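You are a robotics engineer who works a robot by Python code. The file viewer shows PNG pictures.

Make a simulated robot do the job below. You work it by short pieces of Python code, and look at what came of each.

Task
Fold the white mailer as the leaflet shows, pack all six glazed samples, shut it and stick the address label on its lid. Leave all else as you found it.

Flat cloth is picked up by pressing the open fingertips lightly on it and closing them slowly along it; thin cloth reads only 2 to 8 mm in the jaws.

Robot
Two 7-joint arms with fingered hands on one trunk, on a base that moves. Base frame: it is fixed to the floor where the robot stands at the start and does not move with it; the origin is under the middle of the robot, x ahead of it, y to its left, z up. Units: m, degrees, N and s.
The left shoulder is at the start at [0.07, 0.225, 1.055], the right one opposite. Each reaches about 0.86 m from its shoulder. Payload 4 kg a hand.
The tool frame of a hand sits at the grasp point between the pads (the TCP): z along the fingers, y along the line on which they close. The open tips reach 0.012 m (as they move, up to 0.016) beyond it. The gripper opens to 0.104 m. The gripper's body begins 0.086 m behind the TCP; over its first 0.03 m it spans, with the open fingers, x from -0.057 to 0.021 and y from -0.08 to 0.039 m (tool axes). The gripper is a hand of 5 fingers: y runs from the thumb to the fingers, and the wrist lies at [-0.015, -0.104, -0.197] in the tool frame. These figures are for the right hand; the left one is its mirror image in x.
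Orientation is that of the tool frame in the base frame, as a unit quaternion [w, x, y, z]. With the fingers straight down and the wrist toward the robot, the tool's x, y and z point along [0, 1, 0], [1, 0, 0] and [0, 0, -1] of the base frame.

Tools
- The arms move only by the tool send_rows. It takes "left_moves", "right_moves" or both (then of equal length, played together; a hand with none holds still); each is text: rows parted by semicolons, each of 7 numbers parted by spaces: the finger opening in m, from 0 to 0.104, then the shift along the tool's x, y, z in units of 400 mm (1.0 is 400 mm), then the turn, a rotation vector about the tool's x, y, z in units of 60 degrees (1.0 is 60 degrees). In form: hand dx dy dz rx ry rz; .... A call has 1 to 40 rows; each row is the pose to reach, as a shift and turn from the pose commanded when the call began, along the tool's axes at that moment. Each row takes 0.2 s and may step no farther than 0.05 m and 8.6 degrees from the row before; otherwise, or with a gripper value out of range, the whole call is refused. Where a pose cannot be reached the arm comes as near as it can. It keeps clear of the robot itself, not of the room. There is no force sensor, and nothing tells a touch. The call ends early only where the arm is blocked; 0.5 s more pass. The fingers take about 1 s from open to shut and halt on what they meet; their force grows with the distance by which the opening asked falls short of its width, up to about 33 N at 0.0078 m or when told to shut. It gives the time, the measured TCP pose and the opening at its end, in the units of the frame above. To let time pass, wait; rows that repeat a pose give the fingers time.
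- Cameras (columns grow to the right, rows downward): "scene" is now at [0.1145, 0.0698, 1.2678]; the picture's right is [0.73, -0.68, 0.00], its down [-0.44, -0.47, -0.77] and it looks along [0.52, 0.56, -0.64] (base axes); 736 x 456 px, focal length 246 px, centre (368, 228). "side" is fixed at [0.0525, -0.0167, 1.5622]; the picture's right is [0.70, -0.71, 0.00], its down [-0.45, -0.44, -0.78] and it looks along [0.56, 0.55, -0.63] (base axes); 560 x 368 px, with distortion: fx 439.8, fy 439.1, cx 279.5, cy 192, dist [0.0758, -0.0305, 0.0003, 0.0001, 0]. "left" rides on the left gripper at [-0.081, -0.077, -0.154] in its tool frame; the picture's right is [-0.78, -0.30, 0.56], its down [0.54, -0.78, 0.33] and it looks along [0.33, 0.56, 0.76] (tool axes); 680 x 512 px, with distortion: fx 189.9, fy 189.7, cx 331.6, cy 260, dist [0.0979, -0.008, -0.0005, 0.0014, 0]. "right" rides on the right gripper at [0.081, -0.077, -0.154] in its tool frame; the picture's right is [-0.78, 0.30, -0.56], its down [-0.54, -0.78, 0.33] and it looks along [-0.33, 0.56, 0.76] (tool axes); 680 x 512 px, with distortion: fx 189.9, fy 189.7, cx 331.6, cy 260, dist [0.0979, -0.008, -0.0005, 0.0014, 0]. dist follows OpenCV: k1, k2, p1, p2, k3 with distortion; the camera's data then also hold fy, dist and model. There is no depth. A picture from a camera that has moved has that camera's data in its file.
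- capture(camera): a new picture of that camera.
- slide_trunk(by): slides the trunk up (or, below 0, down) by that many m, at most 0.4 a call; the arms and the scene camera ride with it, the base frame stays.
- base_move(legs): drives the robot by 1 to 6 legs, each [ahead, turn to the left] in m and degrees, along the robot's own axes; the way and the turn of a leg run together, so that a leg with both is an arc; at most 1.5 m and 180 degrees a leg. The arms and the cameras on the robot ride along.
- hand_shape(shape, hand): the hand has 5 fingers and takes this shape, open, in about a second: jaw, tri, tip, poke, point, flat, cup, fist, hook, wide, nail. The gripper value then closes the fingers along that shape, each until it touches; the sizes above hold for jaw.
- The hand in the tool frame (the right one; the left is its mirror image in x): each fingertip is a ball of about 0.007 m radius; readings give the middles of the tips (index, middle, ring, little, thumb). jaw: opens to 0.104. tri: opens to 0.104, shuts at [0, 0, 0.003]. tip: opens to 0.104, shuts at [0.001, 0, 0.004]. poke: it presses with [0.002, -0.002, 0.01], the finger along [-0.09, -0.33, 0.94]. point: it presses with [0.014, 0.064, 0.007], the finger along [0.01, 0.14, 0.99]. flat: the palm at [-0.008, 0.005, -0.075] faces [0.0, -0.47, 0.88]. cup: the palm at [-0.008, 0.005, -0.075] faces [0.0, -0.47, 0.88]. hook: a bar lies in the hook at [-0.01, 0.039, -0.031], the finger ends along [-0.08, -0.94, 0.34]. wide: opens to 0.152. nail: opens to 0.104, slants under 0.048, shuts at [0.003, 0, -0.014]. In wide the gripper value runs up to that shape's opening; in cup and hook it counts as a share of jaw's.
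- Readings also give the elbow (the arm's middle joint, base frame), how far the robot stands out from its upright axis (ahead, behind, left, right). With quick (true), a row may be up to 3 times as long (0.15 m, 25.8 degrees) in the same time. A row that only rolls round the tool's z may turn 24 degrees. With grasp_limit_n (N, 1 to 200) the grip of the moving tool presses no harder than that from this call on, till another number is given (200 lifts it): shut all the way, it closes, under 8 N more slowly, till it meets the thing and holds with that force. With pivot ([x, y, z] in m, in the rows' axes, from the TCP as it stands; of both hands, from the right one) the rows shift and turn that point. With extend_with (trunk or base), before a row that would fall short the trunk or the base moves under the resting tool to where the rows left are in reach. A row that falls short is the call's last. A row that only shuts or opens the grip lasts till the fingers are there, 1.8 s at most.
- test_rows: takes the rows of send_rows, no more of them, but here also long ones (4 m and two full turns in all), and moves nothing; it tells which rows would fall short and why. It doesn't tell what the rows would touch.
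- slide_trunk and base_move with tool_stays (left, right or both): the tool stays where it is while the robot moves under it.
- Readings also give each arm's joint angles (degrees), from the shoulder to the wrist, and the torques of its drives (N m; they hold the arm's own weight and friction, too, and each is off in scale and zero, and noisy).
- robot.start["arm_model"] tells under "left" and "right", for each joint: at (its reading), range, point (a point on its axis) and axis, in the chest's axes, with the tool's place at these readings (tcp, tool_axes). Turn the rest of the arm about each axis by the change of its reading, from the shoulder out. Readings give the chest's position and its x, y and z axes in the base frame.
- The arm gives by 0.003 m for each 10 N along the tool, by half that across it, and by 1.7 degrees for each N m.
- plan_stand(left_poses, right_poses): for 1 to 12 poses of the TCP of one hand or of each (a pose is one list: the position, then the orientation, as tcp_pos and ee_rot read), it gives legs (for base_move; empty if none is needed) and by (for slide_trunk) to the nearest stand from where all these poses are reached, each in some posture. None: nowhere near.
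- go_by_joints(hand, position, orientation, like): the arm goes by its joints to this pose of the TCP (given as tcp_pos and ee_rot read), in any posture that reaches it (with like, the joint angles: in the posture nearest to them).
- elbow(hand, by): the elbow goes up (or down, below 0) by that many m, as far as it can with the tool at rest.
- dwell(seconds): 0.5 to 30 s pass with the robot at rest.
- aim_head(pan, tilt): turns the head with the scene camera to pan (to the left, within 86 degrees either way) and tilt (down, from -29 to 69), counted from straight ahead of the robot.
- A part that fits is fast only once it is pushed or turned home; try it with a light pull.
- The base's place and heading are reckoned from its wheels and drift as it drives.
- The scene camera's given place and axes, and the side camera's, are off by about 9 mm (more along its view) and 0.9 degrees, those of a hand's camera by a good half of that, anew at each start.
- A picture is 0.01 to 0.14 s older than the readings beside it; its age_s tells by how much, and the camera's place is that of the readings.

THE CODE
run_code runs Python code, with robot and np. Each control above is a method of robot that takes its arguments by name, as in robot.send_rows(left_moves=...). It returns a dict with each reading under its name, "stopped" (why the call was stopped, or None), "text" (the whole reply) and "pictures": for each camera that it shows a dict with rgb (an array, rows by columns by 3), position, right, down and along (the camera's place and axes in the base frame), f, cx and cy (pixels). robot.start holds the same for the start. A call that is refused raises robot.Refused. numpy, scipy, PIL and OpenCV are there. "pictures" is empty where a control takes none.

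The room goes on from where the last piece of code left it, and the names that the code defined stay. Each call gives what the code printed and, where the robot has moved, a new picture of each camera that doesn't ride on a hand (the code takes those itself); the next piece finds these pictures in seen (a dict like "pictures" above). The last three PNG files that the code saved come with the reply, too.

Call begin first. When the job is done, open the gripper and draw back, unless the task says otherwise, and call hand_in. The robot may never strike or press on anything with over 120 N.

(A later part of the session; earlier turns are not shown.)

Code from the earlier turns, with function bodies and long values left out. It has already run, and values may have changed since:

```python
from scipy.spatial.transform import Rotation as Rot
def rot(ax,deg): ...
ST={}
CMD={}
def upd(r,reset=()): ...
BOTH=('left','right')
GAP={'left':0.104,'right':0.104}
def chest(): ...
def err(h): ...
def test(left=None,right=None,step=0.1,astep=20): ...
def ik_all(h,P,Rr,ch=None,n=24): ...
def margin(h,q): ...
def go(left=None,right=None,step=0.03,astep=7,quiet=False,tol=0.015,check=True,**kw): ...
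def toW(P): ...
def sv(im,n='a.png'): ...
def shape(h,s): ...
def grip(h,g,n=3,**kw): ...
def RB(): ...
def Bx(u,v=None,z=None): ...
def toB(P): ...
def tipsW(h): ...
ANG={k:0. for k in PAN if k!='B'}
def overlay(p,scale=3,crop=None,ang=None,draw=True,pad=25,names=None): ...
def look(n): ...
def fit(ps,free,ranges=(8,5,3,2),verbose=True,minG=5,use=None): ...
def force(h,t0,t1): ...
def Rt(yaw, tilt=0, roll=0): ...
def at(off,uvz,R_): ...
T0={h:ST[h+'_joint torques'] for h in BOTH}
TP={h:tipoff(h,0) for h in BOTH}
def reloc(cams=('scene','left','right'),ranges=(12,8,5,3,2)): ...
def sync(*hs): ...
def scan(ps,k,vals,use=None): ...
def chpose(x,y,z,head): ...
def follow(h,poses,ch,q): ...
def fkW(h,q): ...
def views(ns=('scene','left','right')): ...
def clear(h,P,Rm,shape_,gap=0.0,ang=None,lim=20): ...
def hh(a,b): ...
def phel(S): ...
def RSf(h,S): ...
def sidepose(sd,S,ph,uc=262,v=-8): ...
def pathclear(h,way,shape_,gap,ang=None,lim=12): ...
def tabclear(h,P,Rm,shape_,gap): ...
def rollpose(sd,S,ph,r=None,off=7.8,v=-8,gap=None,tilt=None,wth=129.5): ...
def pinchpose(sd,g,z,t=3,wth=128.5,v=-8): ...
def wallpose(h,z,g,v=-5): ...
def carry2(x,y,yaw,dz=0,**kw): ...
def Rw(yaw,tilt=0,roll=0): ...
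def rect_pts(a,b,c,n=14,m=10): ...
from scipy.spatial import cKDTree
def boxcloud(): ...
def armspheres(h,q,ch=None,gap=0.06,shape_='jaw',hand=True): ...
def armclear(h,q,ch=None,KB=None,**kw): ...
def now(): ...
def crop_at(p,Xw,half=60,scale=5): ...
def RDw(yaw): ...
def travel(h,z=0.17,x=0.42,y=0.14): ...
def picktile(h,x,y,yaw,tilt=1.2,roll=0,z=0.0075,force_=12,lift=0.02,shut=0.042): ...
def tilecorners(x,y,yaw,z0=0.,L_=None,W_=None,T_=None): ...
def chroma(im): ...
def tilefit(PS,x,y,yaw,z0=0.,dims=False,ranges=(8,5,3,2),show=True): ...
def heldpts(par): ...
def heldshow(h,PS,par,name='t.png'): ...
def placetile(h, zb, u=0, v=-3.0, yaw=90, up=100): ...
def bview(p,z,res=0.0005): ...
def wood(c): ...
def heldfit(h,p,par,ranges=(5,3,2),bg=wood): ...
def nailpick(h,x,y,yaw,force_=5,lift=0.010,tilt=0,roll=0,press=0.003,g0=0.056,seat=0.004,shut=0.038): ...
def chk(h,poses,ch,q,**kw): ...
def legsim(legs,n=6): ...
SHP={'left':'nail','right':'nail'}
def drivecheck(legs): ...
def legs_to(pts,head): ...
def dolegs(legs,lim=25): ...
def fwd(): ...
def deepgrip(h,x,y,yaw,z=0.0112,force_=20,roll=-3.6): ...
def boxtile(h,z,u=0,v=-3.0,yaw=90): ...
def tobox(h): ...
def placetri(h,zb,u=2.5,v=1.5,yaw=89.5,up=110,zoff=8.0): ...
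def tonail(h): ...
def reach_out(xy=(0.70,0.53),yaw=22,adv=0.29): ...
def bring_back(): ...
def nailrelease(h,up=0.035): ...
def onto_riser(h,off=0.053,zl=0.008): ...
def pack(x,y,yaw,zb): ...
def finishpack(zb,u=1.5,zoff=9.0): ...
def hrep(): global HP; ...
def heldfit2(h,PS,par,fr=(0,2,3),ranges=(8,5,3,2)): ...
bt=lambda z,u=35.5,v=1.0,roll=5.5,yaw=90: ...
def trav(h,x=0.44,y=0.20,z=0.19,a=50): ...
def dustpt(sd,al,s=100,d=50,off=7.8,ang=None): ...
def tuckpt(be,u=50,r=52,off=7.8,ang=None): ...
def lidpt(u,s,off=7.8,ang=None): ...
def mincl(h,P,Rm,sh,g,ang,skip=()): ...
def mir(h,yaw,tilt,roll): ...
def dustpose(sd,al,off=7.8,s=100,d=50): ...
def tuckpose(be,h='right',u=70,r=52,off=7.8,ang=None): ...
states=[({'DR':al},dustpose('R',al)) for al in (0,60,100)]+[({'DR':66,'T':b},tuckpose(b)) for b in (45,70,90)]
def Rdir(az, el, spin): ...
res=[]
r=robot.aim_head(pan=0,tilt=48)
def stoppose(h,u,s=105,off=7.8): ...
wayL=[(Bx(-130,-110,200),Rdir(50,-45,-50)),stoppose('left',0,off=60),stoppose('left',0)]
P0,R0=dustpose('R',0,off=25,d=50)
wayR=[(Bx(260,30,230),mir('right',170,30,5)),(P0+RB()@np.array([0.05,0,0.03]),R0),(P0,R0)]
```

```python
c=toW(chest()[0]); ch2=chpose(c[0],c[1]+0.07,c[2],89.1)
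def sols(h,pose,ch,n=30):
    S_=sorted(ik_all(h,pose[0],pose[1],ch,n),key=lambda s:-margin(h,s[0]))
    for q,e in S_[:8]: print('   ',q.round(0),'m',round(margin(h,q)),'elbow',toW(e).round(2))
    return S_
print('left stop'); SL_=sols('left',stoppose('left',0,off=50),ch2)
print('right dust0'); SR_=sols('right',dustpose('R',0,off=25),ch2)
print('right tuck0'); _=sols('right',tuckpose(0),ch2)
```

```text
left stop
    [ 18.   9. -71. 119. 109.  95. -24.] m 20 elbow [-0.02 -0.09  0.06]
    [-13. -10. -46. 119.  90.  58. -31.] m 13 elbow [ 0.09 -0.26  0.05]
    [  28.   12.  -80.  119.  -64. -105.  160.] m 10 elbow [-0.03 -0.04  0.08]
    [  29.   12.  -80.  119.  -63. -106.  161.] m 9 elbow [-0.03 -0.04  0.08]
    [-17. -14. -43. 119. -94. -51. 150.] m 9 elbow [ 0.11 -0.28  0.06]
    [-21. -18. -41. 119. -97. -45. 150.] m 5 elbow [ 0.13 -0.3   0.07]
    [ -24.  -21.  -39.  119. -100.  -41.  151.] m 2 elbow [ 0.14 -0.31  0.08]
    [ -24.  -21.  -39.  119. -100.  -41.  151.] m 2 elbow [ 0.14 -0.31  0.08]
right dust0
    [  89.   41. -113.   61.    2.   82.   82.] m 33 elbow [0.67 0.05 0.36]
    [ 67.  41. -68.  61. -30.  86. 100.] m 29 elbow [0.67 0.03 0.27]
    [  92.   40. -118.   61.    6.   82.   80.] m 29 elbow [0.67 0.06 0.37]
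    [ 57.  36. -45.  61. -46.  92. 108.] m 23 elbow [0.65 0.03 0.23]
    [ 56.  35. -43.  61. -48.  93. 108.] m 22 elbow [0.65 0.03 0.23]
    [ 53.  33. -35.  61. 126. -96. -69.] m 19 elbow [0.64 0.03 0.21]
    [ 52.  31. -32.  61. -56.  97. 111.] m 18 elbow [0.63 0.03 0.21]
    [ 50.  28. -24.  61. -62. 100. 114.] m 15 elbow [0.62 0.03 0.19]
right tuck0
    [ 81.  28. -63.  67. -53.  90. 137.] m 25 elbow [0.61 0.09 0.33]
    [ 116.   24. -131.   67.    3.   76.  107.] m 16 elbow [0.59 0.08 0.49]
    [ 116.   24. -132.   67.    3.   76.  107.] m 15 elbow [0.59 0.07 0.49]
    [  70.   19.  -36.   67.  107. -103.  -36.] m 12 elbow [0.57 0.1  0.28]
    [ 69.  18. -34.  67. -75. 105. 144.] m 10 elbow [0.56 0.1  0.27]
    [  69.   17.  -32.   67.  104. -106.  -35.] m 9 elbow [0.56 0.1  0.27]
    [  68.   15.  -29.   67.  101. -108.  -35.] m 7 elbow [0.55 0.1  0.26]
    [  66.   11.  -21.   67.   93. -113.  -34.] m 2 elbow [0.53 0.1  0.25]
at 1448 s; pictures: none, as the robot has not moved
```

```python
qL=np.array(ST['left_joint angles']); qR=np.array(ST['right_joint angles'])
def reach(h,pose,ch,q):
    P0,R0,_=fkW(h,q); c0,Rc0=chest(); c,Rc=ch; P0=c+Rc@Rc0.T@(P0-c0); R0=Rc@Rc0.T@R0
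    rv=Rot.from_matrix(pose[1]@R0.T).as_rotvec(); rows=[(P0*(1-s)+pose[0]*s,Rot.from_rotvec(rv*s).as_matrix()@R0) for s in np.linspace(0,1,8)]
    Q=follow(h,rows,ch,q); return Q[-1] if len(Q)==8 else None
res=[]
for yaw in (25,40,55):
  for tilt in (35,50,65):
    for roll in (0,15,30):
        R_=Rt(yaw,tilt,roll); P,_=at(TP['left'],lidpt(-102,105),R_)
        m=min(mincl('left',P,R_,'poke',0,{'T':b},skip=('index-D','index-DL')) for b in (45,90))
        cl=clear('left',P,R_,'poke',0); mi=min(cl.get('index-D',9),cl.get('index-DL',9))
        mh=hh((P,R_,'poke',0),(*tuckpose(90,u=-40),'poke',0))
        res.append((min(m[0],mh[0],mi*5+25),m,mh,mi,yaw,tilt,roll))
print('edge')
for r_ in sorted(res,reverse=True)[:8]:
    R_=Rt(*r_[-3:]); q=reach('left',at(TP['left'],lidpt(-102,105),R_),ch2,qL); print(r_,None if q is None else q.round(0))
res=[]
for yaw in (35,50,65):
  for tilt in (45,60,70):
    for roll in (0,15,30):
        R_=Rt(yaw,tilt,roll); P,_=at(TP['left'],lidpt(25,85),R_)
        m=mincl('left',P,R_,'poke',0,{'T':60,'DR':100},skip=('index-D',))
        mi=clear('left',P,R_,'poke',0).get('index-D',9)
        mh=hh((P,R_,'poke',0),(*dustpose('R',100),'poke',0))
        res.append((min(m[0],mh[0],mi*5+25),m,mh,mi,yaw,tilt,roll))
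print('centre')
for r_ in sorted(res,reverse=True)[:8]:
    R_=Rt(*r_[-3:]); q=reach('left',at(TP['left'],lidpt(25,85),R_),ch2,qL); print(r_,None if q is None else q.round(0))
for nm,pose in (('dust0',dustpose('R',0,off=25)),('dust100',dustpose('R',100)),('tuck0',tuckpose(0,u=-40)),('tuck90',tuckpose(90,u=-40))):
    q=reach('right',pose,ch2,qR); print(nm,None if q is None else q.round(0))
```

```text
edge
(8, (8, 'index-T'), (65, 'index', 'index'), -2, 55, 65, 0) [ -1.  42. -24. 127. -43.  -7.  80.]
(7, (7, 'index-T'), (63, 'index', 'index'), -2, 40, 65, 15) [ -1.  41. -22. 126. -39.  -3.  71.]
(6, (6, 'rest-T'), (63, 'index', 'index'), -2, 25, 65, 30) [ -2.  39. -20. 124. -36.   3.  61.]
(0, (0, 'rest-T'), (53, 'body', 'index'), -2, 40, 65, 30) [ 16.  52. -53. 130. -67. -39.  92.]
(0, (0, 'rest-DL'), (71, 'index', 'index'), -2, 25, 65, 15) [ 29.  63. -57. 117.  52.  22.  -1.]
(0, (0, 'rest-DL'), (56, 'body', 'rest'), -2, 25, 50, 15) [ 36.  66. -55. 123.  47.   1.   7.]
(-1, (-1, 'index-T'), (54, 'body', 'index'), -2, 55, 65, 15) [ 19.  52. -55. 131. -62. -43.  92.]
(-2, (-2, 'index-T'), (48, 'body', 'rest'), -2, 55, 50, 0) [ 25.  60. -48. 133. -16. -27.  73.]
centre
(20, (21, 'rest-T'), (47, 'body', 'rest'), -1, 65, 60, 30) None
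(19, (19, 'body-F'), (53, 'body', 'index'), -1, 65, 70, 30) None
(15, (26, 'rest-D'), (70, 'index', 'index'), -2, 65, 70, 15) None
(15, (21, 'body-F'), (68, 'index', 'index'), -2, 50, 70, 30) None
(15, (20, 'rest-D'), (79, 'index', 'index'), -2, 65, 70, 0) [ 17.  27. -59. 119. -73. -40.  91.]
(15, (19, 'rest-T'), (64, 'body', 'rest'), -2, 50, 60, 30) None
(15, (19, 'body-F'), (78, 'index', 'index'), -2, 50, 70, 15) [ 16.  28. -57. 119. -74. -37.  88.]
(15, (18, 'rest-T'), (66, 'body', 'rest'), -2, 65, 60, 15) None
dust0 [ 68.  41. -70.  61. 152. -86. -81.]
dust100 [ 61.  63. -72. 107. 151. -42. -88.]
tuck0 [ 84.  15. -67.  63. 126. -82. -39.]
tuck90 [ 80.  34. -72. 111.  93. -52. -20.]
at 1448 s; pictures: none, as the robot has not moved
```

```python
import inspect
p=look('scene'); sv(overlay(p,scale=2),'a.png')
sv(look('side')['rgb'],'b.png')
```

```text
scene crop (261, 130, 460, 324) scale 2
at 1448 s; pictures: a.png, b.png
```

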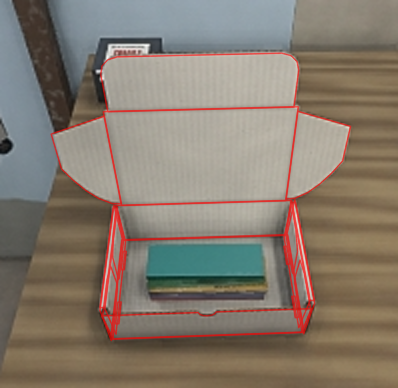

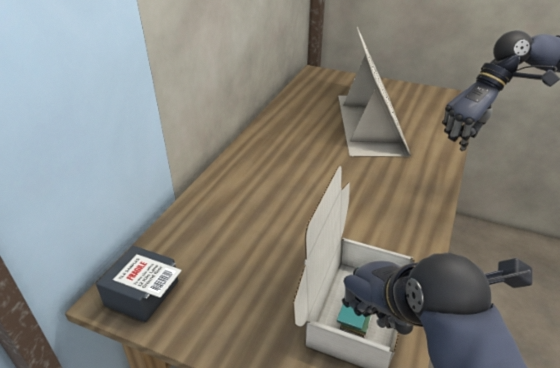

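```python
print(toW(chest()[0]), toW(ch2[0]))
dolegs([[0.07,0]],lim=15)
reloc()
now()
ps=views()
fit(ps,['D','T','DR','DL','K'],ranges=(5,3,2))
sv(np.hstack([ps[1]['rgb'],ps[2]['rgb']]),'a.png'); sv(overlay(ps[0],scale=3),'b.png')
for h in BOTH: print(h,toB(CMD[h][0]).round(0),ST[h+'_joint angles'],ST[h+'_fingertips'])
```

```text
[ 0.2399 -0.3413  0.3681] [ 0.2399 -0.2713  0.3681]
('left', 'box') ((66, 'rest'), [0.24, -0.27, 89.11])
end [ 0.241 -0.271  0.368 89.109]
stopped None [ 0.239 -0.271  0.37 ] 89.3
reloc 0.02 [-0.6  0.1  0. ] chest [ 0.238 -0.271  0.37 ] heading 89.3
left {'stand': (337, 'rest'), 'box': (52, 'rest'), 'wall': (473, 'rest'), 'table': 317} elbow [-0.28 -0.06  0.36]
right {'stand': (227, 'body'), 'box': (188, 'rest'), 'wall': (546, 'rest'), 'table': 296} elbow [ 0.8  -0.23  0.38]
fit n 2198 med 0.26 (array([0.2439, 0.1541]), np.float64(0.46)) {'D': -0.7, 'T': -1.8, 'DR': 1.6, 'DL': 0.9, 'K': 87.1}
scene crop (254, 150, 467, 353) scale 3
left [-197.   19.  250.] [80.4, 68.7, -63.0, 125.1, 93.6, -70.0, 6.9] [[-0.0014, 0.0004, 0.0029], [0.0097, -0.0034, -0.0474], [0.0261, -0.0074, -0.0558], [0.0379, -0.0087, -0.0619], [-0.0068, -0.0028, -0.0414]]
right [361. -54. 229.] [76.4, 97.6, -66.9, 118.4, 120.1, -68.7, -41.6] [[0.002, 0.0009, 0.0028], [-0.0094, -0.0039, -0.0462], [-0.0247, -0.0065, -0.0549], [-0.0382, -0.0081, -0.0616], [0.0059, -0.0027, -0.0407]]
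at 1450 s; pictures: scene, side, a.png, b.png
```

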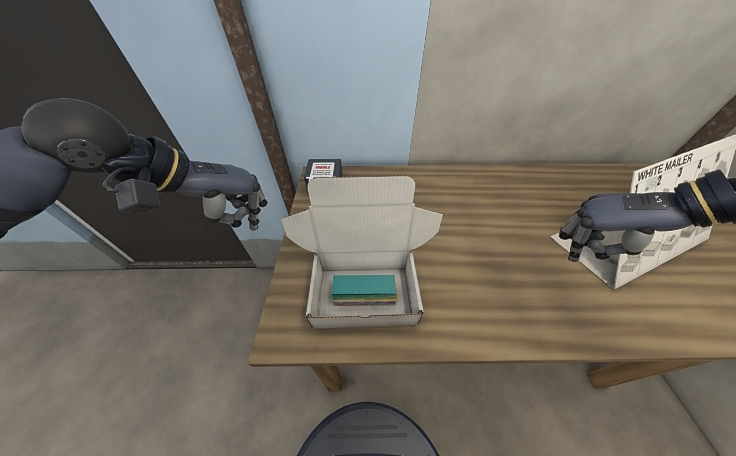

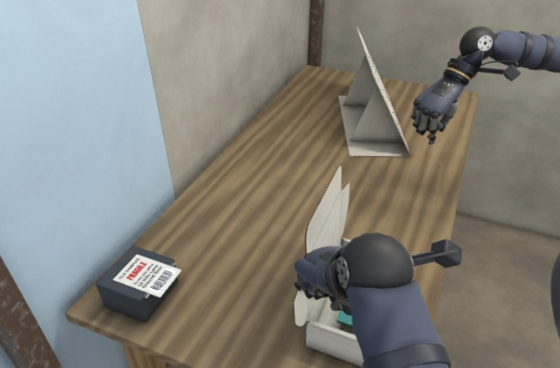

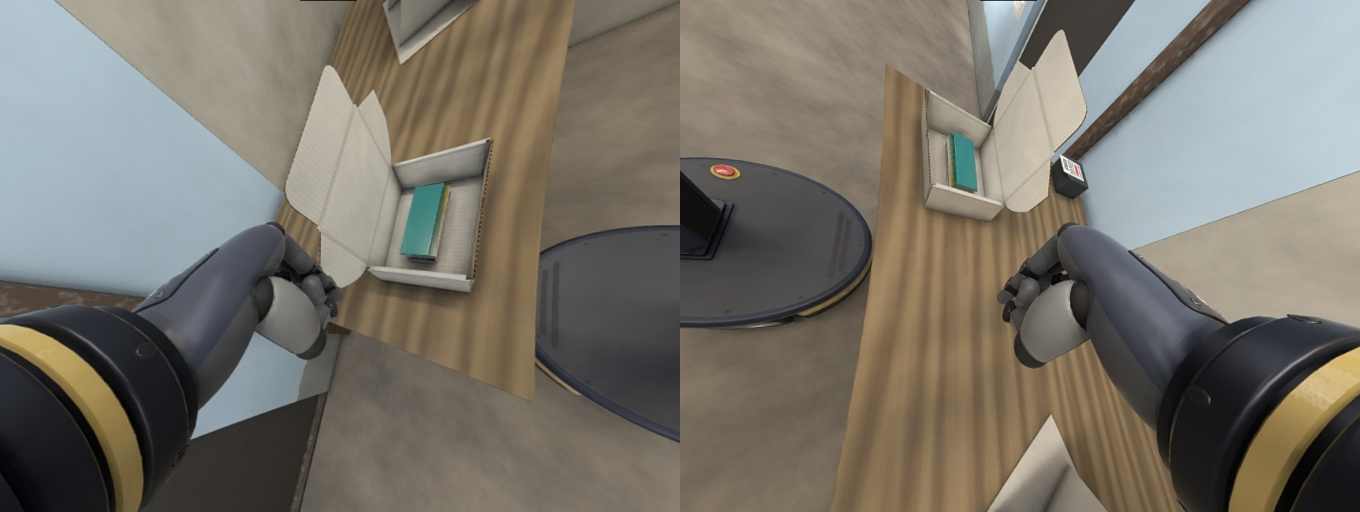

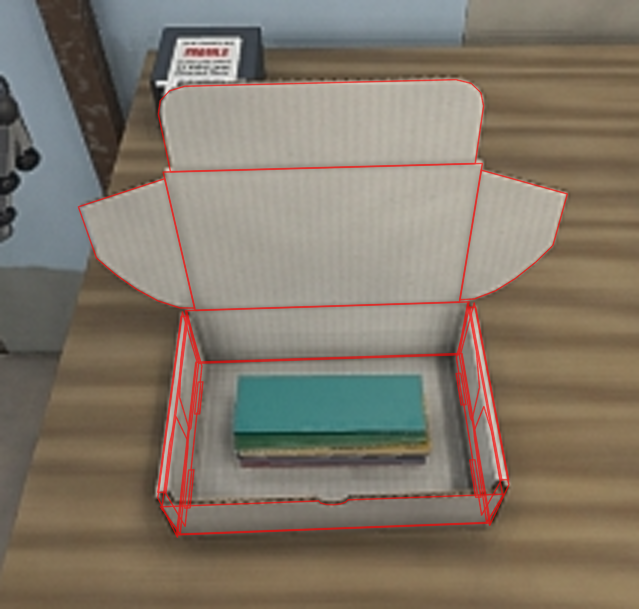

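```python
ANG.update(DR=0.,DL=0.,T=0.)
fit(ps,['D','K'],ranges=(3,2))
KB=cKDTree(boxcloud()); chn=chest()
for Rr,nm in ((Rt(55,65,0),'55,65,0'),(Rt(40,65,15),'40,65,15'),(Rt(65,70,0),'65,70,0'),(Rt(50,70,15),'50,70,15'),(Rt(55,80,0),'55,80,0'),(Rt(55,70,30),'55,70,30'),(Rt(55,70,-30),'55,70,-30')):
    for u,s in ((-102,105),(-40,95),(0,95),(25,85),(0,85)):
        P,R_=at(TP['left'],lidpt(u,s),Rr)
        print(nm,u,s,clear('left',P,R_,'poke',0,{'T':88},lim=25))
```

```text
fit n 2200 med 0.27 (array([0.2439, 0.1541]), np.float64(0.46)) {'D': -1.4, 'K': 87.4}
55,65,0 -102 105 {'body-T': 19, 'index-D': -2, 'index-DL': 1, 'index-T': 9, 'rest-D': 20, 'rest-DL': 11, 'rest-T': 12}
55,65,0 -40 95 {'body-T': -11, 'index-D': -2, 'index-T': -6, 'rest-D': 10, 'rest-DL': 11, 'rest-T': -10}
55,65,0 0 95 {'body-T': -13, 'index-D': -2, 'index-T': -6, 'rest-D': 10, 'rest-T': -10}
55,65,0 25 85 {'body-T': -9, 'index-D': -2, 'index-T': 3, 'rest-D': 10, 'rest-T': -5}
55,65,0 0 85 {'body-T': -9, 'index-D': -2, 'index-T': 3, 'rest-D': 10, 'rest-T': -5}
40,65,15 -102 105 {'body-T': 17, 'index-D': -2, 'index-DL': 1, 'index-T': 8, 'rest-D': 20, 'rest-DL': 13, 'rest-T': 8}
40,65,15 -40 95 {'body-T': -9, 'index-D': -2, 'index-T': -2, 'rest-D': 12, 'rest-DL': 15, 'rest-T': -9}
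40,65,15 0 95 {'body-T': -11, 'index-D': -2, 'index-T': -2, 'rest-D': 12, 'rest-T': -10}
40,65,15 25 85 {'body-T': -9, 'index-D': -2, 'index-T': 6, 'rest-D': 12, 'rest-T': -5}
40,65,15 0 85 {'body-T': -9, 'index-D': -2, 'index-T': 6, 'rest-D': 12, 'rest-T': -5}
65,70,0 -102 105 {'body-T': 15, 'index-D': -2, 'index-DL': 1, 'index-T': 7, 'rest-D': 24, 'rest-DL': 20, 'rest-T': 11}
65,70,0 -40 95 {'body-T': -7, 'index-D': -2, 'index-T': 4, 'rest-D': 20, 'rest-DL': 25, 'rest-T': -4}
65,70,0 0 95 {'body-T': -10, 'index-D': -2, 'index-T': 4, 'rest-D': 20, 'rest-T': -6}
65,70,0 25 85 {'body-F': 21, 'body-T': 0, 'index-D': -2, 'index-T': 12, 'rest-D': 20, 'rest-T': 4}
65,70,0 0 85 {'body-F': 21, 'body-FL': 23, 'body-T': 0, 'body-SL': 23, 'body-PL': 23, 'body-IL': 23, 'index-D': -2, 'index-T': 12, 'rest-D': 20, 'rest-T': 4}
50,70,15 -102 105 {'body-T': 15, 'index-D': -2, 'index-DL': 1, 'index-T': 7, 'rest-D': 24, 'rest-DL': 21, 'rest-T': 8}
50,70,15 -40 95 {'body-T': -8, 'index-D': -2, 'index-T': 7, 'rest-D': 21, 'rest-T': -5}
50,70,15 0 95 {'body-T': -10, 'index-D': -2, 'index-T': 7, 'rest-D': 21, 'rest-T': -6}
50,70,15 25 85 {'body-F': 19, 'body-T': -1, 'index-D': -2, 'index-T': 14, 'rest-D': 21, 'rest-T': 3}
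50,70,15 0 85 {'body-F': 19, 'body-FL': 20, 'body-T': -1, 'body-SL': 20, 'body-PL': 21, 'body-IL': 21, 'index-D': -2, 'index-T': 14, 'rest-D': 21, 'rest-T': 3}
55,80,0 -102 105 {'index-D': -2, 'index-DL': 1, 'index-T': 19, 'rest-D': 24, 'rest-DL': 14, 'rest-T': 19}
55,80,0 -40 95 {'body-F': 20, 'body-FL': 18, 'body-T': 4, 'body-SL': 14, 'body-PL': 14, 'body-IL': 18, 'index-D': -2, 'index-T': 15, 'rest-D': 14, 'rest-DL': 15, 'rest-T': 7}
55,80,0 0 95 {'body-F': -9, 'body-FL': -8, 'body-T': 3, 'body-SL': -12, 'body-PL': -10, 'body-IL': -7, 'index-D': -2, 'index-T': 15, 'rest-D': 14, 'rest-T': 7}
55,80,0 25 85 {'body-F': -26, 'body-FL': -23, 'body-T': 12, 'body-SL': -24, 'body-PL': -23, 'body-IL': -23, 'index-D': -2, 'index-T': 24, 'rest-D': 14, 'rest-T': 16}
55,80,0 0 85 {'body-F': -17, 'body-FL': -15, 'body-T': 12, 'body-SL': -19, 'body-PL': -17, 'body-IL': -15, 'index-D': -2, 'index-T': 24, 'rest-D': 14, 'rest-T': 16}
55,70,30 -102 105 {'body-T': 4, 'index-D': -1, 'index-DL': 1, 'index-T': 2, 'rest-T': -4}
55,70,30 -40 95 {'body-T': 6, 'index-D': -1, 'index-T': 11, 'rest-T': -1}
55,70,30 0 95 {'body-T': 6, 'index-D': -1, 'index-T': 11, 'rest-T': -1}
55,70,30 25 85 {'body-F': 22, 'body-T': 11, 'index-D': -1, 'index-T': 20, 'rest-T': 8}
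55,70,30 0 85 {'body-F': 22, 'body-T': 11, 'index-D': -1, 'index-T': 20, 'rest-T': 8}
55,70,-30 -102 105 {'body-DL': 21, 'index-D': -2, 'index-DL': 1, 'index-T': 23, 'rest-D': 17, 'rest-DL': -9, 'rest-T': 24, 'thumb-DL': 18}
55,70,-30 -40 95 {'body-D': 7, 'body-DL': -11, 'body-T': -7, 'index-D': -2, 'index-T': -2, 'rest-D': -10, 'rest-DL': -9, 'rest-T': -3, 'thumb-D': 18}
55,70,-30 0 95 {'body-D': -11, 'body-DL': -8, 'body-T': -10, 'index-D': -2, 'index-T': -2, 'rest-D': -10, 'rest-DL': 2, 'rest-T': -6, 'thumb-D': 18}
55,70,-30 25 85 {'body-KL': 25, 'body-D': -11, 'body-DL': 9, 'body-T': 0, 'body-SL': 17, 'body-PL': 17, 'body-IL': 19, 'index-D': -2, 'index-T': 8, 'rest-D': -10, 'rest-T': 4, 'thumb-D': 18}
55,70,-30 0 85 {'body-D': -11, 'body-DL': -8, 'body-T': 0, 'index-D': -2, 'index-T': 8, 'rest-D': -10, 'rest-DL': 2, 'rest-T': 4, 'thumb-D': 18}
at 1450 s; pictures: none, as the robot has not moved
```

```python
for Rr,nm in ((Rt(55,70,30),'55,70,30'),(Rt(45,70,30),'45,70,30'),(Rt(45,65,40),'45,65,40'),(Rt(55,70,20),'55,70,20'),(Rt(65,70,20),'65,70,20')):
    pose=at(TP['left'],lidpt(15,87),Rr)
    print(nm,clear('left',*pose,'poke',0,{'T':88},lim=25))
    S_=sols('left',pose,chn,20)
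print('right')
for be in (0,45,88):
    pose=tuckpose(be,u=35); print(be,clear('right',*pose,'poke',0,{'T':be},lim=25)); S_=sols('right',pose,chn,20)
```

```text
55,70,30 {'body-F': 23, 'body-T': 10, 'index-D': -1, 'index-T': 18, 'rest-T': 6}
    [  7.  13. -53. 115. -86. -46.  72.] m 29 elbow [-0.04 -0.15  0.05]
    [  30.   23.  -78.  115.  107.   72. -102.] m 29 elbow [-0.1  -0.04  0.1 ]
    [  8.  14. -54. 115. -85. -47.  72.] m 29 elbow [-0.05 -0.14  0.05]
    [  57.   22. -106.  115.  -59.  -96.   88.] m 19 elbow [-0.09  0.06  0.2 ]
    [ -12.   -7.  -33.  115. -108.  -17.   78.] m 16 elbow [ 0.07 -0.25  0.05]
    [  62.   21. -112.  115.  125.  100.  -89.] m 15 elbow [-0.08  0.08  0.22]
    [-16. -13. -28. 115.  54.  10. -87.] m 10 elbow [ 0.1  -0.27  0.06]
    [-16. -15. -27. 115.  45.   9. -79.] m 8 elbow [ 0.11 -0.27  0.06]
45,70,30 {'body-F': 20, 'body-T': 4, 'index-D': -2, 'index-T': 19, 'rest-D': 25, 'rest-T': 4}
    [ 32.  30. -78. 118. 108.  61. -95.] m 26 elbow [-0.13 -0.04  0.12]
    [ -0.  12. -42. 118. -85. -25.  75.] m 26 elbow [-0.04 -0.18  0.04]
    [  7.  19. -50. 118. -81. -36.  77.] m 26 elbow [-0.08 -0.14  0.06]
    [  63.   28. -112.  118.  -60.  -88.   97.] m 26 elbow [-0.12  0.07  0.23]
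    [ -11.   -3.  -28.  118.   84.    6. -104.] m 20 elbow [ 0.04 -0.24  0.04]
    [  72.   24. -122.  118.  126.   96.  -77.] m 19 elbow [-0.1   0.09  0.26]
    [-13.  -7. -25. 118.  47.   1. -70.] m 16 elbow [ 0.06 -0.25  0.05]
    [-13.  -7. -25. 118.  42.   1. -65.] m 16 elbow [ 0.06 -0.25  0.05]
45,65,40 {'body-F': 23, 'body-T': 6, 'index-D': -2, 'index-T': 17, 'rest-T': 2}
    [ 13.  18. -59. 118. -76. -51.  64.] m 26 elbow [-0.07 -0.12  0.06]
    [  9.  15. -55. 118. -77. -47.  62.] m 26 elbow [-0.06 -0.13  0.05]
    [  32.   25.  -78.  118.  112.   70. -110.] m 26 elbow [-0.1  -0.03  0.11]
    [  58.   24. -106.  118.  -56.  -93.   83.] m 22 elbow [-0.1   0.06  0.2 ]
    [  63.   22. -111.  118.  127.   97.  -94.] m 18 elbow [-0.09  0.08  0.22]
    [ -18.  -18.  -25.  118. -116.   -2.   75.] m 5 elbow [ 0.12 -0.28  0.07]
    [-18. -18. -25. 118.  48.   1. -89.] m 5 elbow [ 0.13 -0.28  0.07]
    [-18. -19. -25. 118.  40.   1. -81.] m 4 elbow [ 0.13 -0.28  0.07]
55,70,20 {'body-F': 24, 'body-T': 3, 'index-D': -2, 'index-T': 15, 'rest-D': 24, 'rest-T': 4}
    [  62.   28. -110.  118.  -58.  -88.   99.] m 26 elbow [-0.12  0.07  0.22]
    [  8.  19. -51. 118. -79. -38.  77.] m 26 elbow [-0.08 -0.14  0.06]
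    [ 32.  29. -78. 118. 110.  63. -94.] m 26 elbow [-0.13 -0.04  0.12]
    [  2.  14. -44. 118. -81. -30.  75.] m 26 elbow [-0.05 -0.17  0.05]
    [  71.   24. -120.  118.  127.   96.  -76.] m 19 elbow [-0.1   0.09  0.26]
    [-14. -10. -24. 118.   7.  -0. -30.] m 13 elbow [ 0.08 -0.26  0.05]
    [-14. -10. -24. 118.  11.  -1. -34.] m 13 elbow [ 0.08 -0.26  0.05]
    [-14. -11. -24. 118.  43.  -1. -66.] m 12 elbow [ 0.08 -0.26  0.05]
65,70,20 {'body-T': 8, 'index-D': -1, 'index-T': 15, 'rest-T': 5}
    [  8.  13. -55. 116. -83. -50.  73.] m 28 elbow [-0.05 -0.14  0.05]
    [  30.   23.  -78.  116.  108.   73. -101.] m 28 elbow [-0.09 -0.04  0.1 ]
    [  7.  12. -53. 116. -84. -48.  73.] m 28 elbow [-0.04 -0.15  0.05]
    [  56.   22. -105.  116.  -58.  -97.   90.] m 18 elbow [-0.09  0.06  0.19]
    [  61.   21. -110.  116.  125.  101.  -87.] m 14 elbow [-0.08  0.08  0.21]
    [ -15.  -13.  -29.  116. -115.  -13.   84.] m 10 elbow [ 0.1  -0.27  0.06]
    [-18. -18. -26. 116.  46.   8. -79.] m 5 elbow [ 0.12 -0.28  0.07]
    [-18. -19. -26. 116.  40.   8. -74.] m 4 elbow [ 0.13 -0.28  0.07]
right
0 {'index-T': -1, 'rest-T': 22, 'thumb-T': 9}
    [ 116.   20. -131.   66.    5.   73.  107.] m 16 elbow [0.57 0.08 0.5 ]
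    [ 116.   20. -132.   66.    5.   73.  107.] m 15 elbow [0.57 0.08 0.5 ]
    [  70.   16.  -38.   66.  105. -101.  -35.] m 14 elbow [0.55 0.1  0.28]
    [  69.   13.  -32.   66.  100. -104.  -34.] m 11 elbow [0.53 0.1  0.27]
    [ 121.   15. -144.   66. -162.  -75.  -80.] m 2 elbow [0.54 0.08 0.52]
    [  65.    5.  -18.   66.   88. -113.  -33.] m 2 elbow [0.49 0.1  0.25]
    [ 121.   15. -144.   66. -162.  -75.  -80.] m 2 elbow [0.54 0.08 0.52]
    [  65.    5.  -18.   66.   88. -113.  -33.] m 2 elbow [0.49 0.1  0.25]
45 {'index-T': -1, 'thumb-T': 16}
    [ 89.  39. -78.  94. -53.  64. 139.] m 33 elbow [0.66 0.06 0.37]
    [ 63.  25. -37.  94. 100. -89. -30.] m 26 elbow [0.6  0.07 0.25]
    [ 60.  21. -30.  94.  94. -95. -29.] m 20 elbow [0.58 0.07 0.23]
    [ 58.  17. -26.  94.  91. -99. -29.] m 16 elbow [0.56 0.07 0.22]
    [ 127.   30. -134.   94.    0.   48.  102.] m 13 elbow [0.62 0.03 0.54]
    [ 128.   30. -135.   94.    1.   48.  101.] m 12 elbow [0.62 0.03 0.54]
    [  54.    7.  -14.   94.   81. -110.  -30.] m 5 elbow [0.51 0.07 0.19]
    [-60. 145.  59.  94. -15.  49. 113.] m 2 elbow [0.64 0.04 0.5 ]
88 {'index-T': -1, 'thumb-T': 24}
    [ 54.  32. -36. 113.  88. -79. -29.] m 31 elbow [0.63 0.03 0.22]
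    [ 51.  28. -32. 113.  85. -84. -30.] m 31 elbow [0.61 0.03 0.2 ]
    [ 95.  48. -90. 113. -65.  43. 142.] m 30 elbow [0.7  0.02 0.39]
    [ 50.  26. -29. 113.  84. -86. -30.] m 29 elbow [0.6  0.03 0.19]
    [ 56.  33. -39. 113. -91.  77. 151.] m 21 elbow [0.64 0.03 0.22]
    [  43.   10.  -14.  113.   72. -105.  -34.] m 10 elbow [0.52 0.03 0.15]
    [ 132.   36. -137.  113.   -4.   24.   95.] m 10 elbow [0.65 0.01 0.54]
    [ 135.   33. -142.  113.    7.   24.   85.] m 5 elbow [0.64 0.   0.56]
at 1450 s; pictures: none, as the robot has not moved
```

```python
RL=Rt(55,70,30)
def slerp(Ra,Rb,s): return Rot.from_rotvec(Rot.from_matrix(Rb@Ra.T).as_rotvec()*s).as_matrix()@Ra
bs=lambda off,u=15,s=87,R_=RL,h='left',ang=None: at(TP[h],lidpt(u,s,off,ang),R_)
wayL=[(Bx(-150,-20,250),slerp(CMD['left'][1],RL,0.4)),(Bx(-70,0,200),slerp(CMD['left'][1],RL,0.85)),bs(50),bs(9)]
print(pathclear('left',wayL,'poke',0,lim=30))
Q=chk('left',[tuple(CMD['left'])]+wayL,chn,np.array(ST['left_joint angles']),shape_='poke',gap=0)
print(test(left=wayL))
tp=lambda be,off=7.8,u=35: tuckpose(be,u=u,off=off)
p0=tp(0,30)
wayR=[(Bx(220,110,340),slerp(CMD['right'][1],p0[1],0.6)),(p0[0]+RB()@np.array([0.03,0.01,0.05]),p0[1]),p0,tp(0),tp(30),tp(60),tp(88)]
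print(pathclear('right',wayR[:3],'poke',0,lim=30))
Q=chk('right',[tuple(CMD['right'])]+wayR,chn,np.array(ST['right_joint angles']),shape_='poke',gap=0)
print(test(right=wayR))
for be in (0,30,60,88): print(be,hh((*bs(8),'poke',0),(*tp(be),'poke',0)))
```

```text
{'index-D': 0, 'body-F': 24, 'rest-D': 29}
 reached 3 of 17
   [ 80.  69. -63. 125.  94. -70.   7.] {'stand': (369, 'rest'), 'box': (78, 'rest'), 'wall': (487, 'body'), 'table': 317} elbow [-0.28 -0.06  0.36]
left hand would fall short: row 2, 3, 4, 5, 6 (row 2: joint 4 at its end (1 is at the shoulder); short by 0.026 m and 13.0 degrees; another posture of the arm reaches the last pose; with extend_with the robot looks for a place from which the rows are in reach)
left fingertips at the last pose, as now bent (base frame): [[0.55, 0.297, 0.945], [0.555, 0.248, 0.959], [0.542, 0.235, 0.96], [0.533, 0.224, 0.963], [0.567, 0.257, 0.955]]
None
{'index-T': 22, 'thumb-T': 28}
 reached 29 of 29
   [ 76.  97. -67. 118. 120. -69. -42.] {'stand': (226, 'body'), 'box': (204, 'rest'), 'wall': (554, 'body'), 'table': 296} elbow [ 0.79 -0.23  0.38]
   [ 90.  45. -62.  71. 124. -96. -39.] {'stand': (220, 'fore'), 'box': (121, 'index'), 'wall': (374, 'body'), 'table': 316} elbow [0.69 0.04 0.38]
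   [ 89.  20. -63.  51. 128. -97. -45.] {'stand': (268, 'fore'), 'box': (43, 'index'), 'wall': (294, 'body'), 'table': 311} elbow [0.57 0.11 0.37]
   [ 83.  21. -64.  58. 126. -90. -45.] {'stand': (261, 'upper'), 'box': (22, 'index'), 'wall': (304, 'body'), 'table': 289} elbow [0.57 0.11 0.34]
   [ 82.  24. -64.  66. 127. -88. -41.] {'stand': (249, 'upper'), 'box': (1, 'index'), 'wall': (327, 'body'), 'table': 283} elbow [0.59 0.1  0.34]
   [ 80.  33. -63.  85. 121. -77. -37.] {'stand': (233, 'upper'), 'box': (4, 'rest'), 'wall': (388, 'body'), 'table': 277} elbow [0.63 0.08 0.33]
   [ 78.  40. -64. 101. 113. -66. -34.] {'stand': (230, 'upper'), 'box': (9, 'rest'), 'wall': (448, 'body'), 'table': 270} elbow [0.67 0.05 0.32]
   [ 75.  45. -65. 113. 102. -57. -31.] {'stand': (233, 'upper'), 'box': (13, 'rest'), 'wall': (481, 'body'), 'table': 263} elbow [0.69 0.03 0.32]
every row is in reach
right fingertips at the last pose, as now bent (base frame): [[0.585, 0.27, 1.021], [0.601, 0.279, 1.069], [0.6, 0.295, 1.078], [0.6, 0.307, 1.087], [0.603, 0.265, 1.061]]
None
0 (74, 'rest', 'index')
30 (60, 'rest', 'index')
60 (42, 'rest', 'index')
88 (23, 'rest', 'index')
at 1450 s; pictures: scene, side
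```

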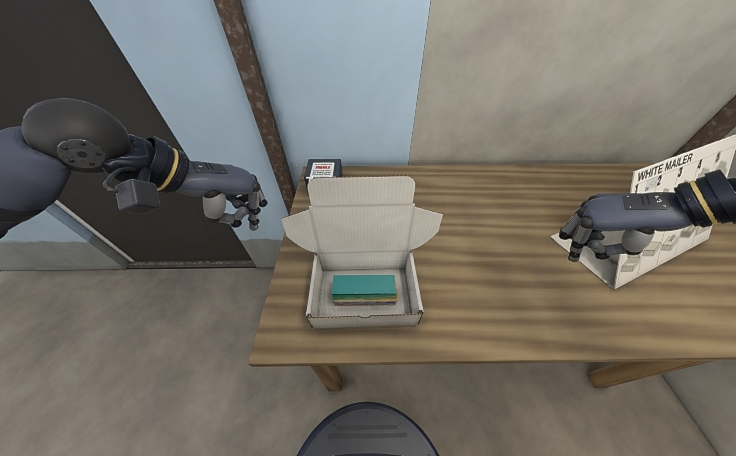

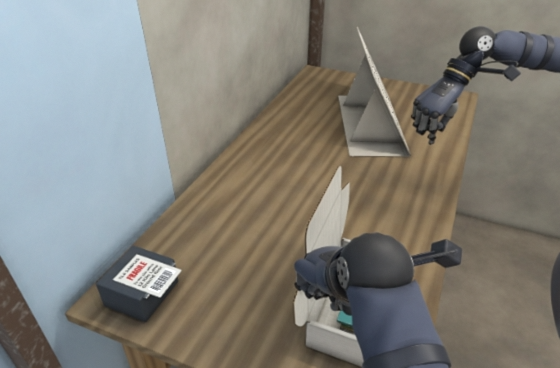

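```python
R0=CMD['left'][1]
wayL=[(Bx(-290,60,250),R0),(Bx(-290,110,230),slerp(R0,RL,0.5)),(Bx(-280,110,200),RL),(Bx(-240,30,195),RL),(Bx(-70,30,185),RL),bs(40),bs(9)]
print(pathclear('left',wayL[:-1],'poke',0,lim=30))
Q=chk('left',[tuple(CMD['left'])]+wayL,chn,np.array(ST['left_joint angles']),shape_='poke',gap=0)
test(left=wayL)
```

```text
{}
 reached 29 of 29
   [ 80.  69. -63. 125.  94. -70.   7.] {'stand': (369, 'rest'), 'box': (78, 'rest'), 'wall': (487, 'body'), 'table': 317} elbow [-0.28 -0.06  0.36]
   [ 78.  75. -62. 111. 102. -71. -14.] {'stand': (348, 'rest'), 'box': (119, 'index'), 'wall': (447, 'body')} elbow [-0.3  -0.09  0.36]
   [ 62.  89. -69. 126.  43. -16.  32.] {'stand': (302, 'index'), 'box': (110, 'index'), 'wall': (443, 'rest')} elbow [-0.31 -0.17  0.37]
   [ 42.  76. -82. 124. -73. -62. 122.] {'stand': (285, 'index'), 'box': (93, 'index'), 'wall': (447, 'index'), 'table': 131} elbow [-0.3  -0.13  0.3 ]
   [ 35.  77. -87. 137. -78. -73. 112.] {'stand': (349, 'index'), 'box': (75, 'index'), 'wall': (527, 'index'), 'table': 114} elbow [-0.3  -0.14  0.29]
   [ 35.  40. -88. 132. -73. -80.  81.] {'stand': (343, 'index'), 'box': (46, 'index'), 'wall': (525, 'index'), 'table': 102} elbow [-0.18 -0.04  0.15]
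   [ 35.  24. -88. 119. -72. -81.  77.] {'stand': (335, 'index'), 'box': (32, 'index'), 'wall': (511, 'index'), 'table': 70} elbow [-0.1  -0.02  0.12]
   [ 37.  24. -86. 115. -70. -79.  80.] {'stand': (306, 'index'), 'box': (2, 'index'), 'wall': (480, 'index'), 'table': 76} elbow [-0.1  -0.01  0.13]
every row is in reach
left fingertips at the last pose, as now bent (base frame): [[0.55, 0.297, 0.945], [0.555, 0.248, 0.959], [0.542, 0.235, 0.96], [0.533, 0.224, 0.963], [0.567, 0.257, 0.955]]
at 1450 s; pictures: scene, side
```

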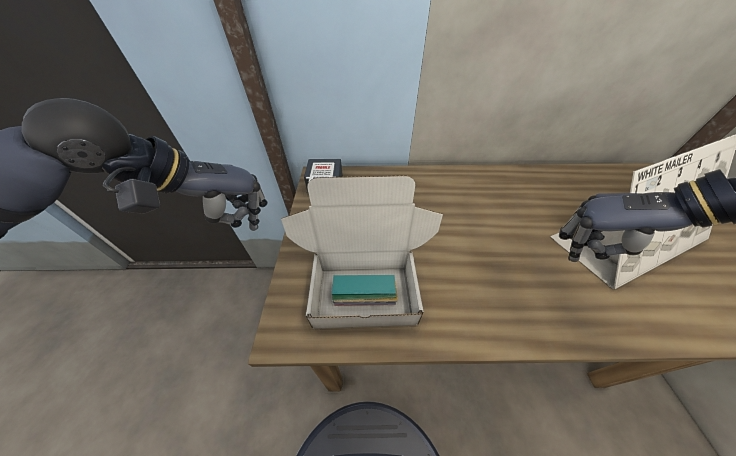

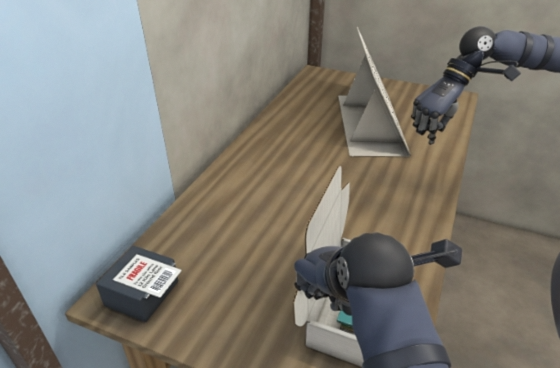

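```python
go(left=wayL[:3]); now()
go(left=wayL[3:4]); now()
print(ST['left_fingertips'])
```

```text
left err mm [ 0.7  1.3 -0.2] deg [ 0.1 -0.1  0.1] gap 0.0 q [44.0, 76.8, -83.6, 125.0, -72.3, -62.8, 121.9]
left {'stand': (284, 'thumb'), 'box': (95, 'index'), 'wall': (434, 'rest'), 'table': 131} elbow [-0.3  -0.13  0.3 ]
right {'stand': (226, 'body'), 'box': (189, 'rest'), 'wall': (545, 'rest'), 'table': 296} elbow [ 0.79 -0.23  0.38]
left err mm [0.2 0.2 0.6] deg [-0.  -0.1  0.2] gap 0.0 q [35.6, 77.1, -87.3, 137.4, -77.7, -73.4, 111.5]
left {'stand': (349, 'thumb'), 'box': (67, 'index'), 'wall': (513, 'rest'), 'table': 115} elbow [-0.3  -0.14  0.29]
right {'stand': (226, 'body'), 'box': (189, 'rest'), 'wall': (545, 'rest'), 'table': 297} elbow [ 0.79 -0.23  0.38]
[[-0.0014, 0.0004, 0.0029], [0.0097, -0.0034, -0.0474], [0.0261, -0.0074, -0.0558], [0.0379, -0.0087, -0.0619], [-0.0068, -0.0028, -0.0414]]
at 1455 s; pictures: scene, side
```

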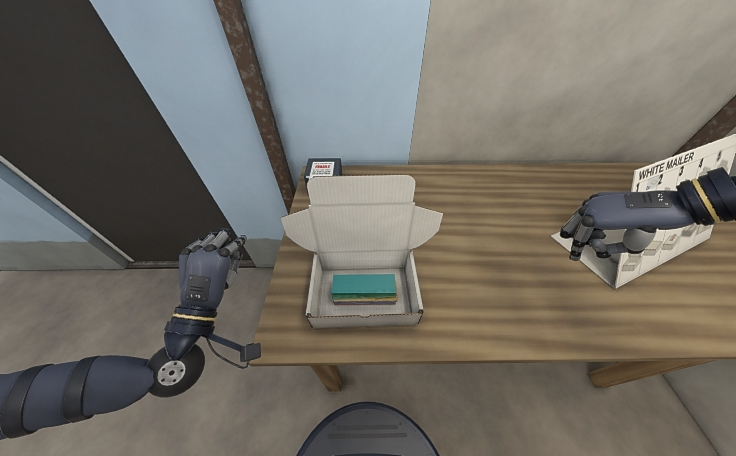

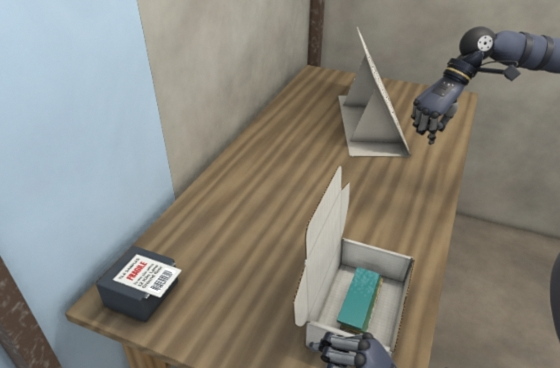

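```python
for h in BOTH: TP[h]=np.array(ST[h+'_fingertips'][0])
go(left=[(Bx(-70,30,185),RL),bs(30)],step=0.02); now()
go(right=wayR[:3]); now()
ps=views(); fit(ps,['x','y','yaw','D','T','K'],ranges=(4,3,2))
sv(np.hstack([ps[1]['rgb'],ps[2]['rgb']]),'a.png')
for h in BOTH: print(h,toB(tipsW(h))[0].round(1))
```

```text
left err mm [-0.6 -0.3 -0.6] deg [-0.  -0.1  0.2] gap 0.0 q [35.4, 23.9, -86.8, 117.9, -71.9, -80.5, 77.7]
left {'stand': (323, 'rest'), 'box': (10, 'rest'), 'wall': (487, 'rest'), 'table': 70} elbow [-0.1  -0.02  0.12]
right {'stand': (225, 'body'), 'box': (187, 'rest'), 'wall': (544, 'rest'), 'table': 295} elbow [ 0.8  -0.23  0.38]
right err mm [-0.3  0.  -0.2] deg [ 0.  -0.1 -0.1] gap 0.0 q [84.4, 21.1, -66.2, 58.2, 127.8, -89.6, -45.1]
left {'stand': (324, 'rest'), 'box': (11, 'rest'), 'wall': (487, 'rest'), 'table': 71} elbow [-0.1  -0.01  0.12]
right {'stand': (259, 'fore'), 'box': (19, 'index'), 'wall': (304, 'body'), 'table': 293} elbow [0.57 0.11 0.34]
fit n 1263 med 0.25 (array([0.2443, 0.1545]), np.float64(0.21)) {'D': -3.3, 'T': -0.1, 'K': 88.7}
left [ 13.8  56.4 165.7]
right [ 34.3 124.8 274.6]
at 1462 s; pictures: scene, side, a.png
```

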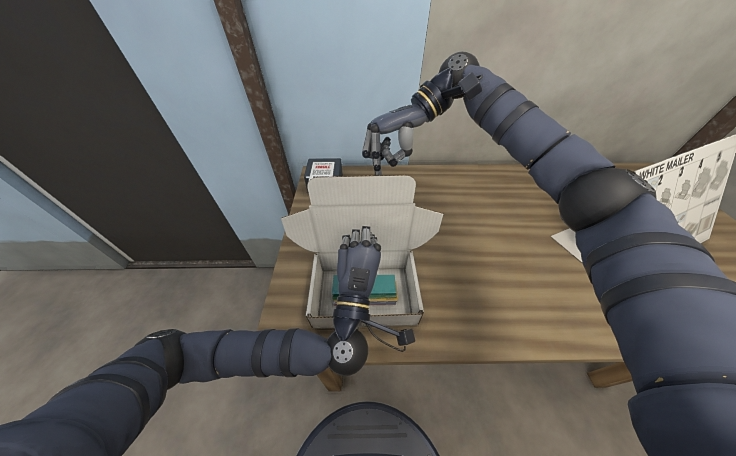

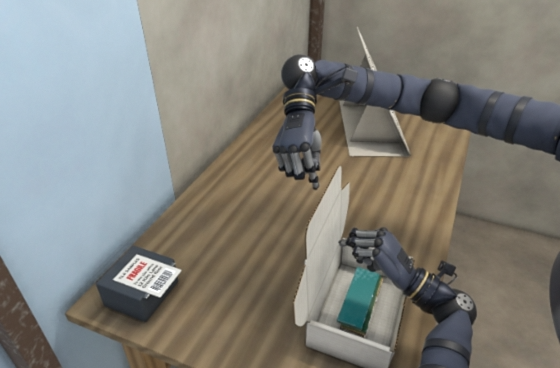

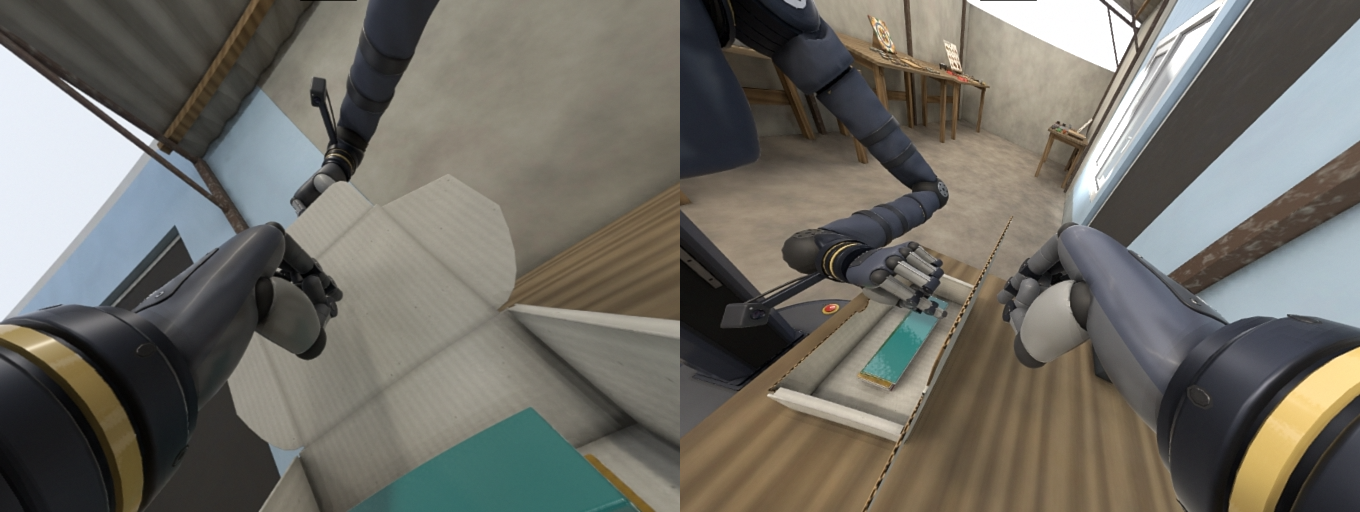

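```python
A0=dict(ANG); A0['T']=0
go(left=[bs(8)],step=0.008,quiet=True)
for h in BOTH: T0[h]=ST[h+'_joint torques']
tp=lambda be,off=7.8,u=35,ang=None: tuckpose(be,u=u,off=off,ang=ang)
go(right=[tp(0,9)],step=0.008,quiet=True)
def rep(free=('x','y','yaw','D','T'),scn=None,cams=('scene','left','right')):
    ps=views(cams)
    if scn:
        for k,v in scn.items(): scan(ps,k,v)
    fit(ps,list(free),ranges=(5,3,2))
    for h in BOTH: print(h,'F',force(h,T0[h],ST[h+'_joint torques']),'tip',toB(tipsW(h))[0].round(1),'err',(err(h)[0]*1000).round(1))
    return ps
go(right=[tp(b,ang=A0) for b in (0,10,20,30,40,48)],step=0.008,astep=4,quiet=True)
ps=rep(scn={'T':np.arange(10,70,3.)})
sv(np.hstack([ps[1]['rgb'],ps[2]['rgb']]),'a.png'); sv(overlay(ps[2],scale=2),'b.png')
```

```text
fit n 848 med 0.34 (array([0.245 , 0.1614]), np.float64(-0.61)) {'D': -0.4, 'T': 37.3}
left F [ 1.5 -6.6 -0.3] tip [ 15.   65.3 162.7] err [ 1.9 -2.3  0.4]
right F [-1.7  2.7  8.8] tip [ 35.8  53.3 270.9] err [0.5 0.3 3. ]
right crop (46, 197, 365, 512) scale 2
at 1467 s; pictures: scene, side, a.png, b.png
```

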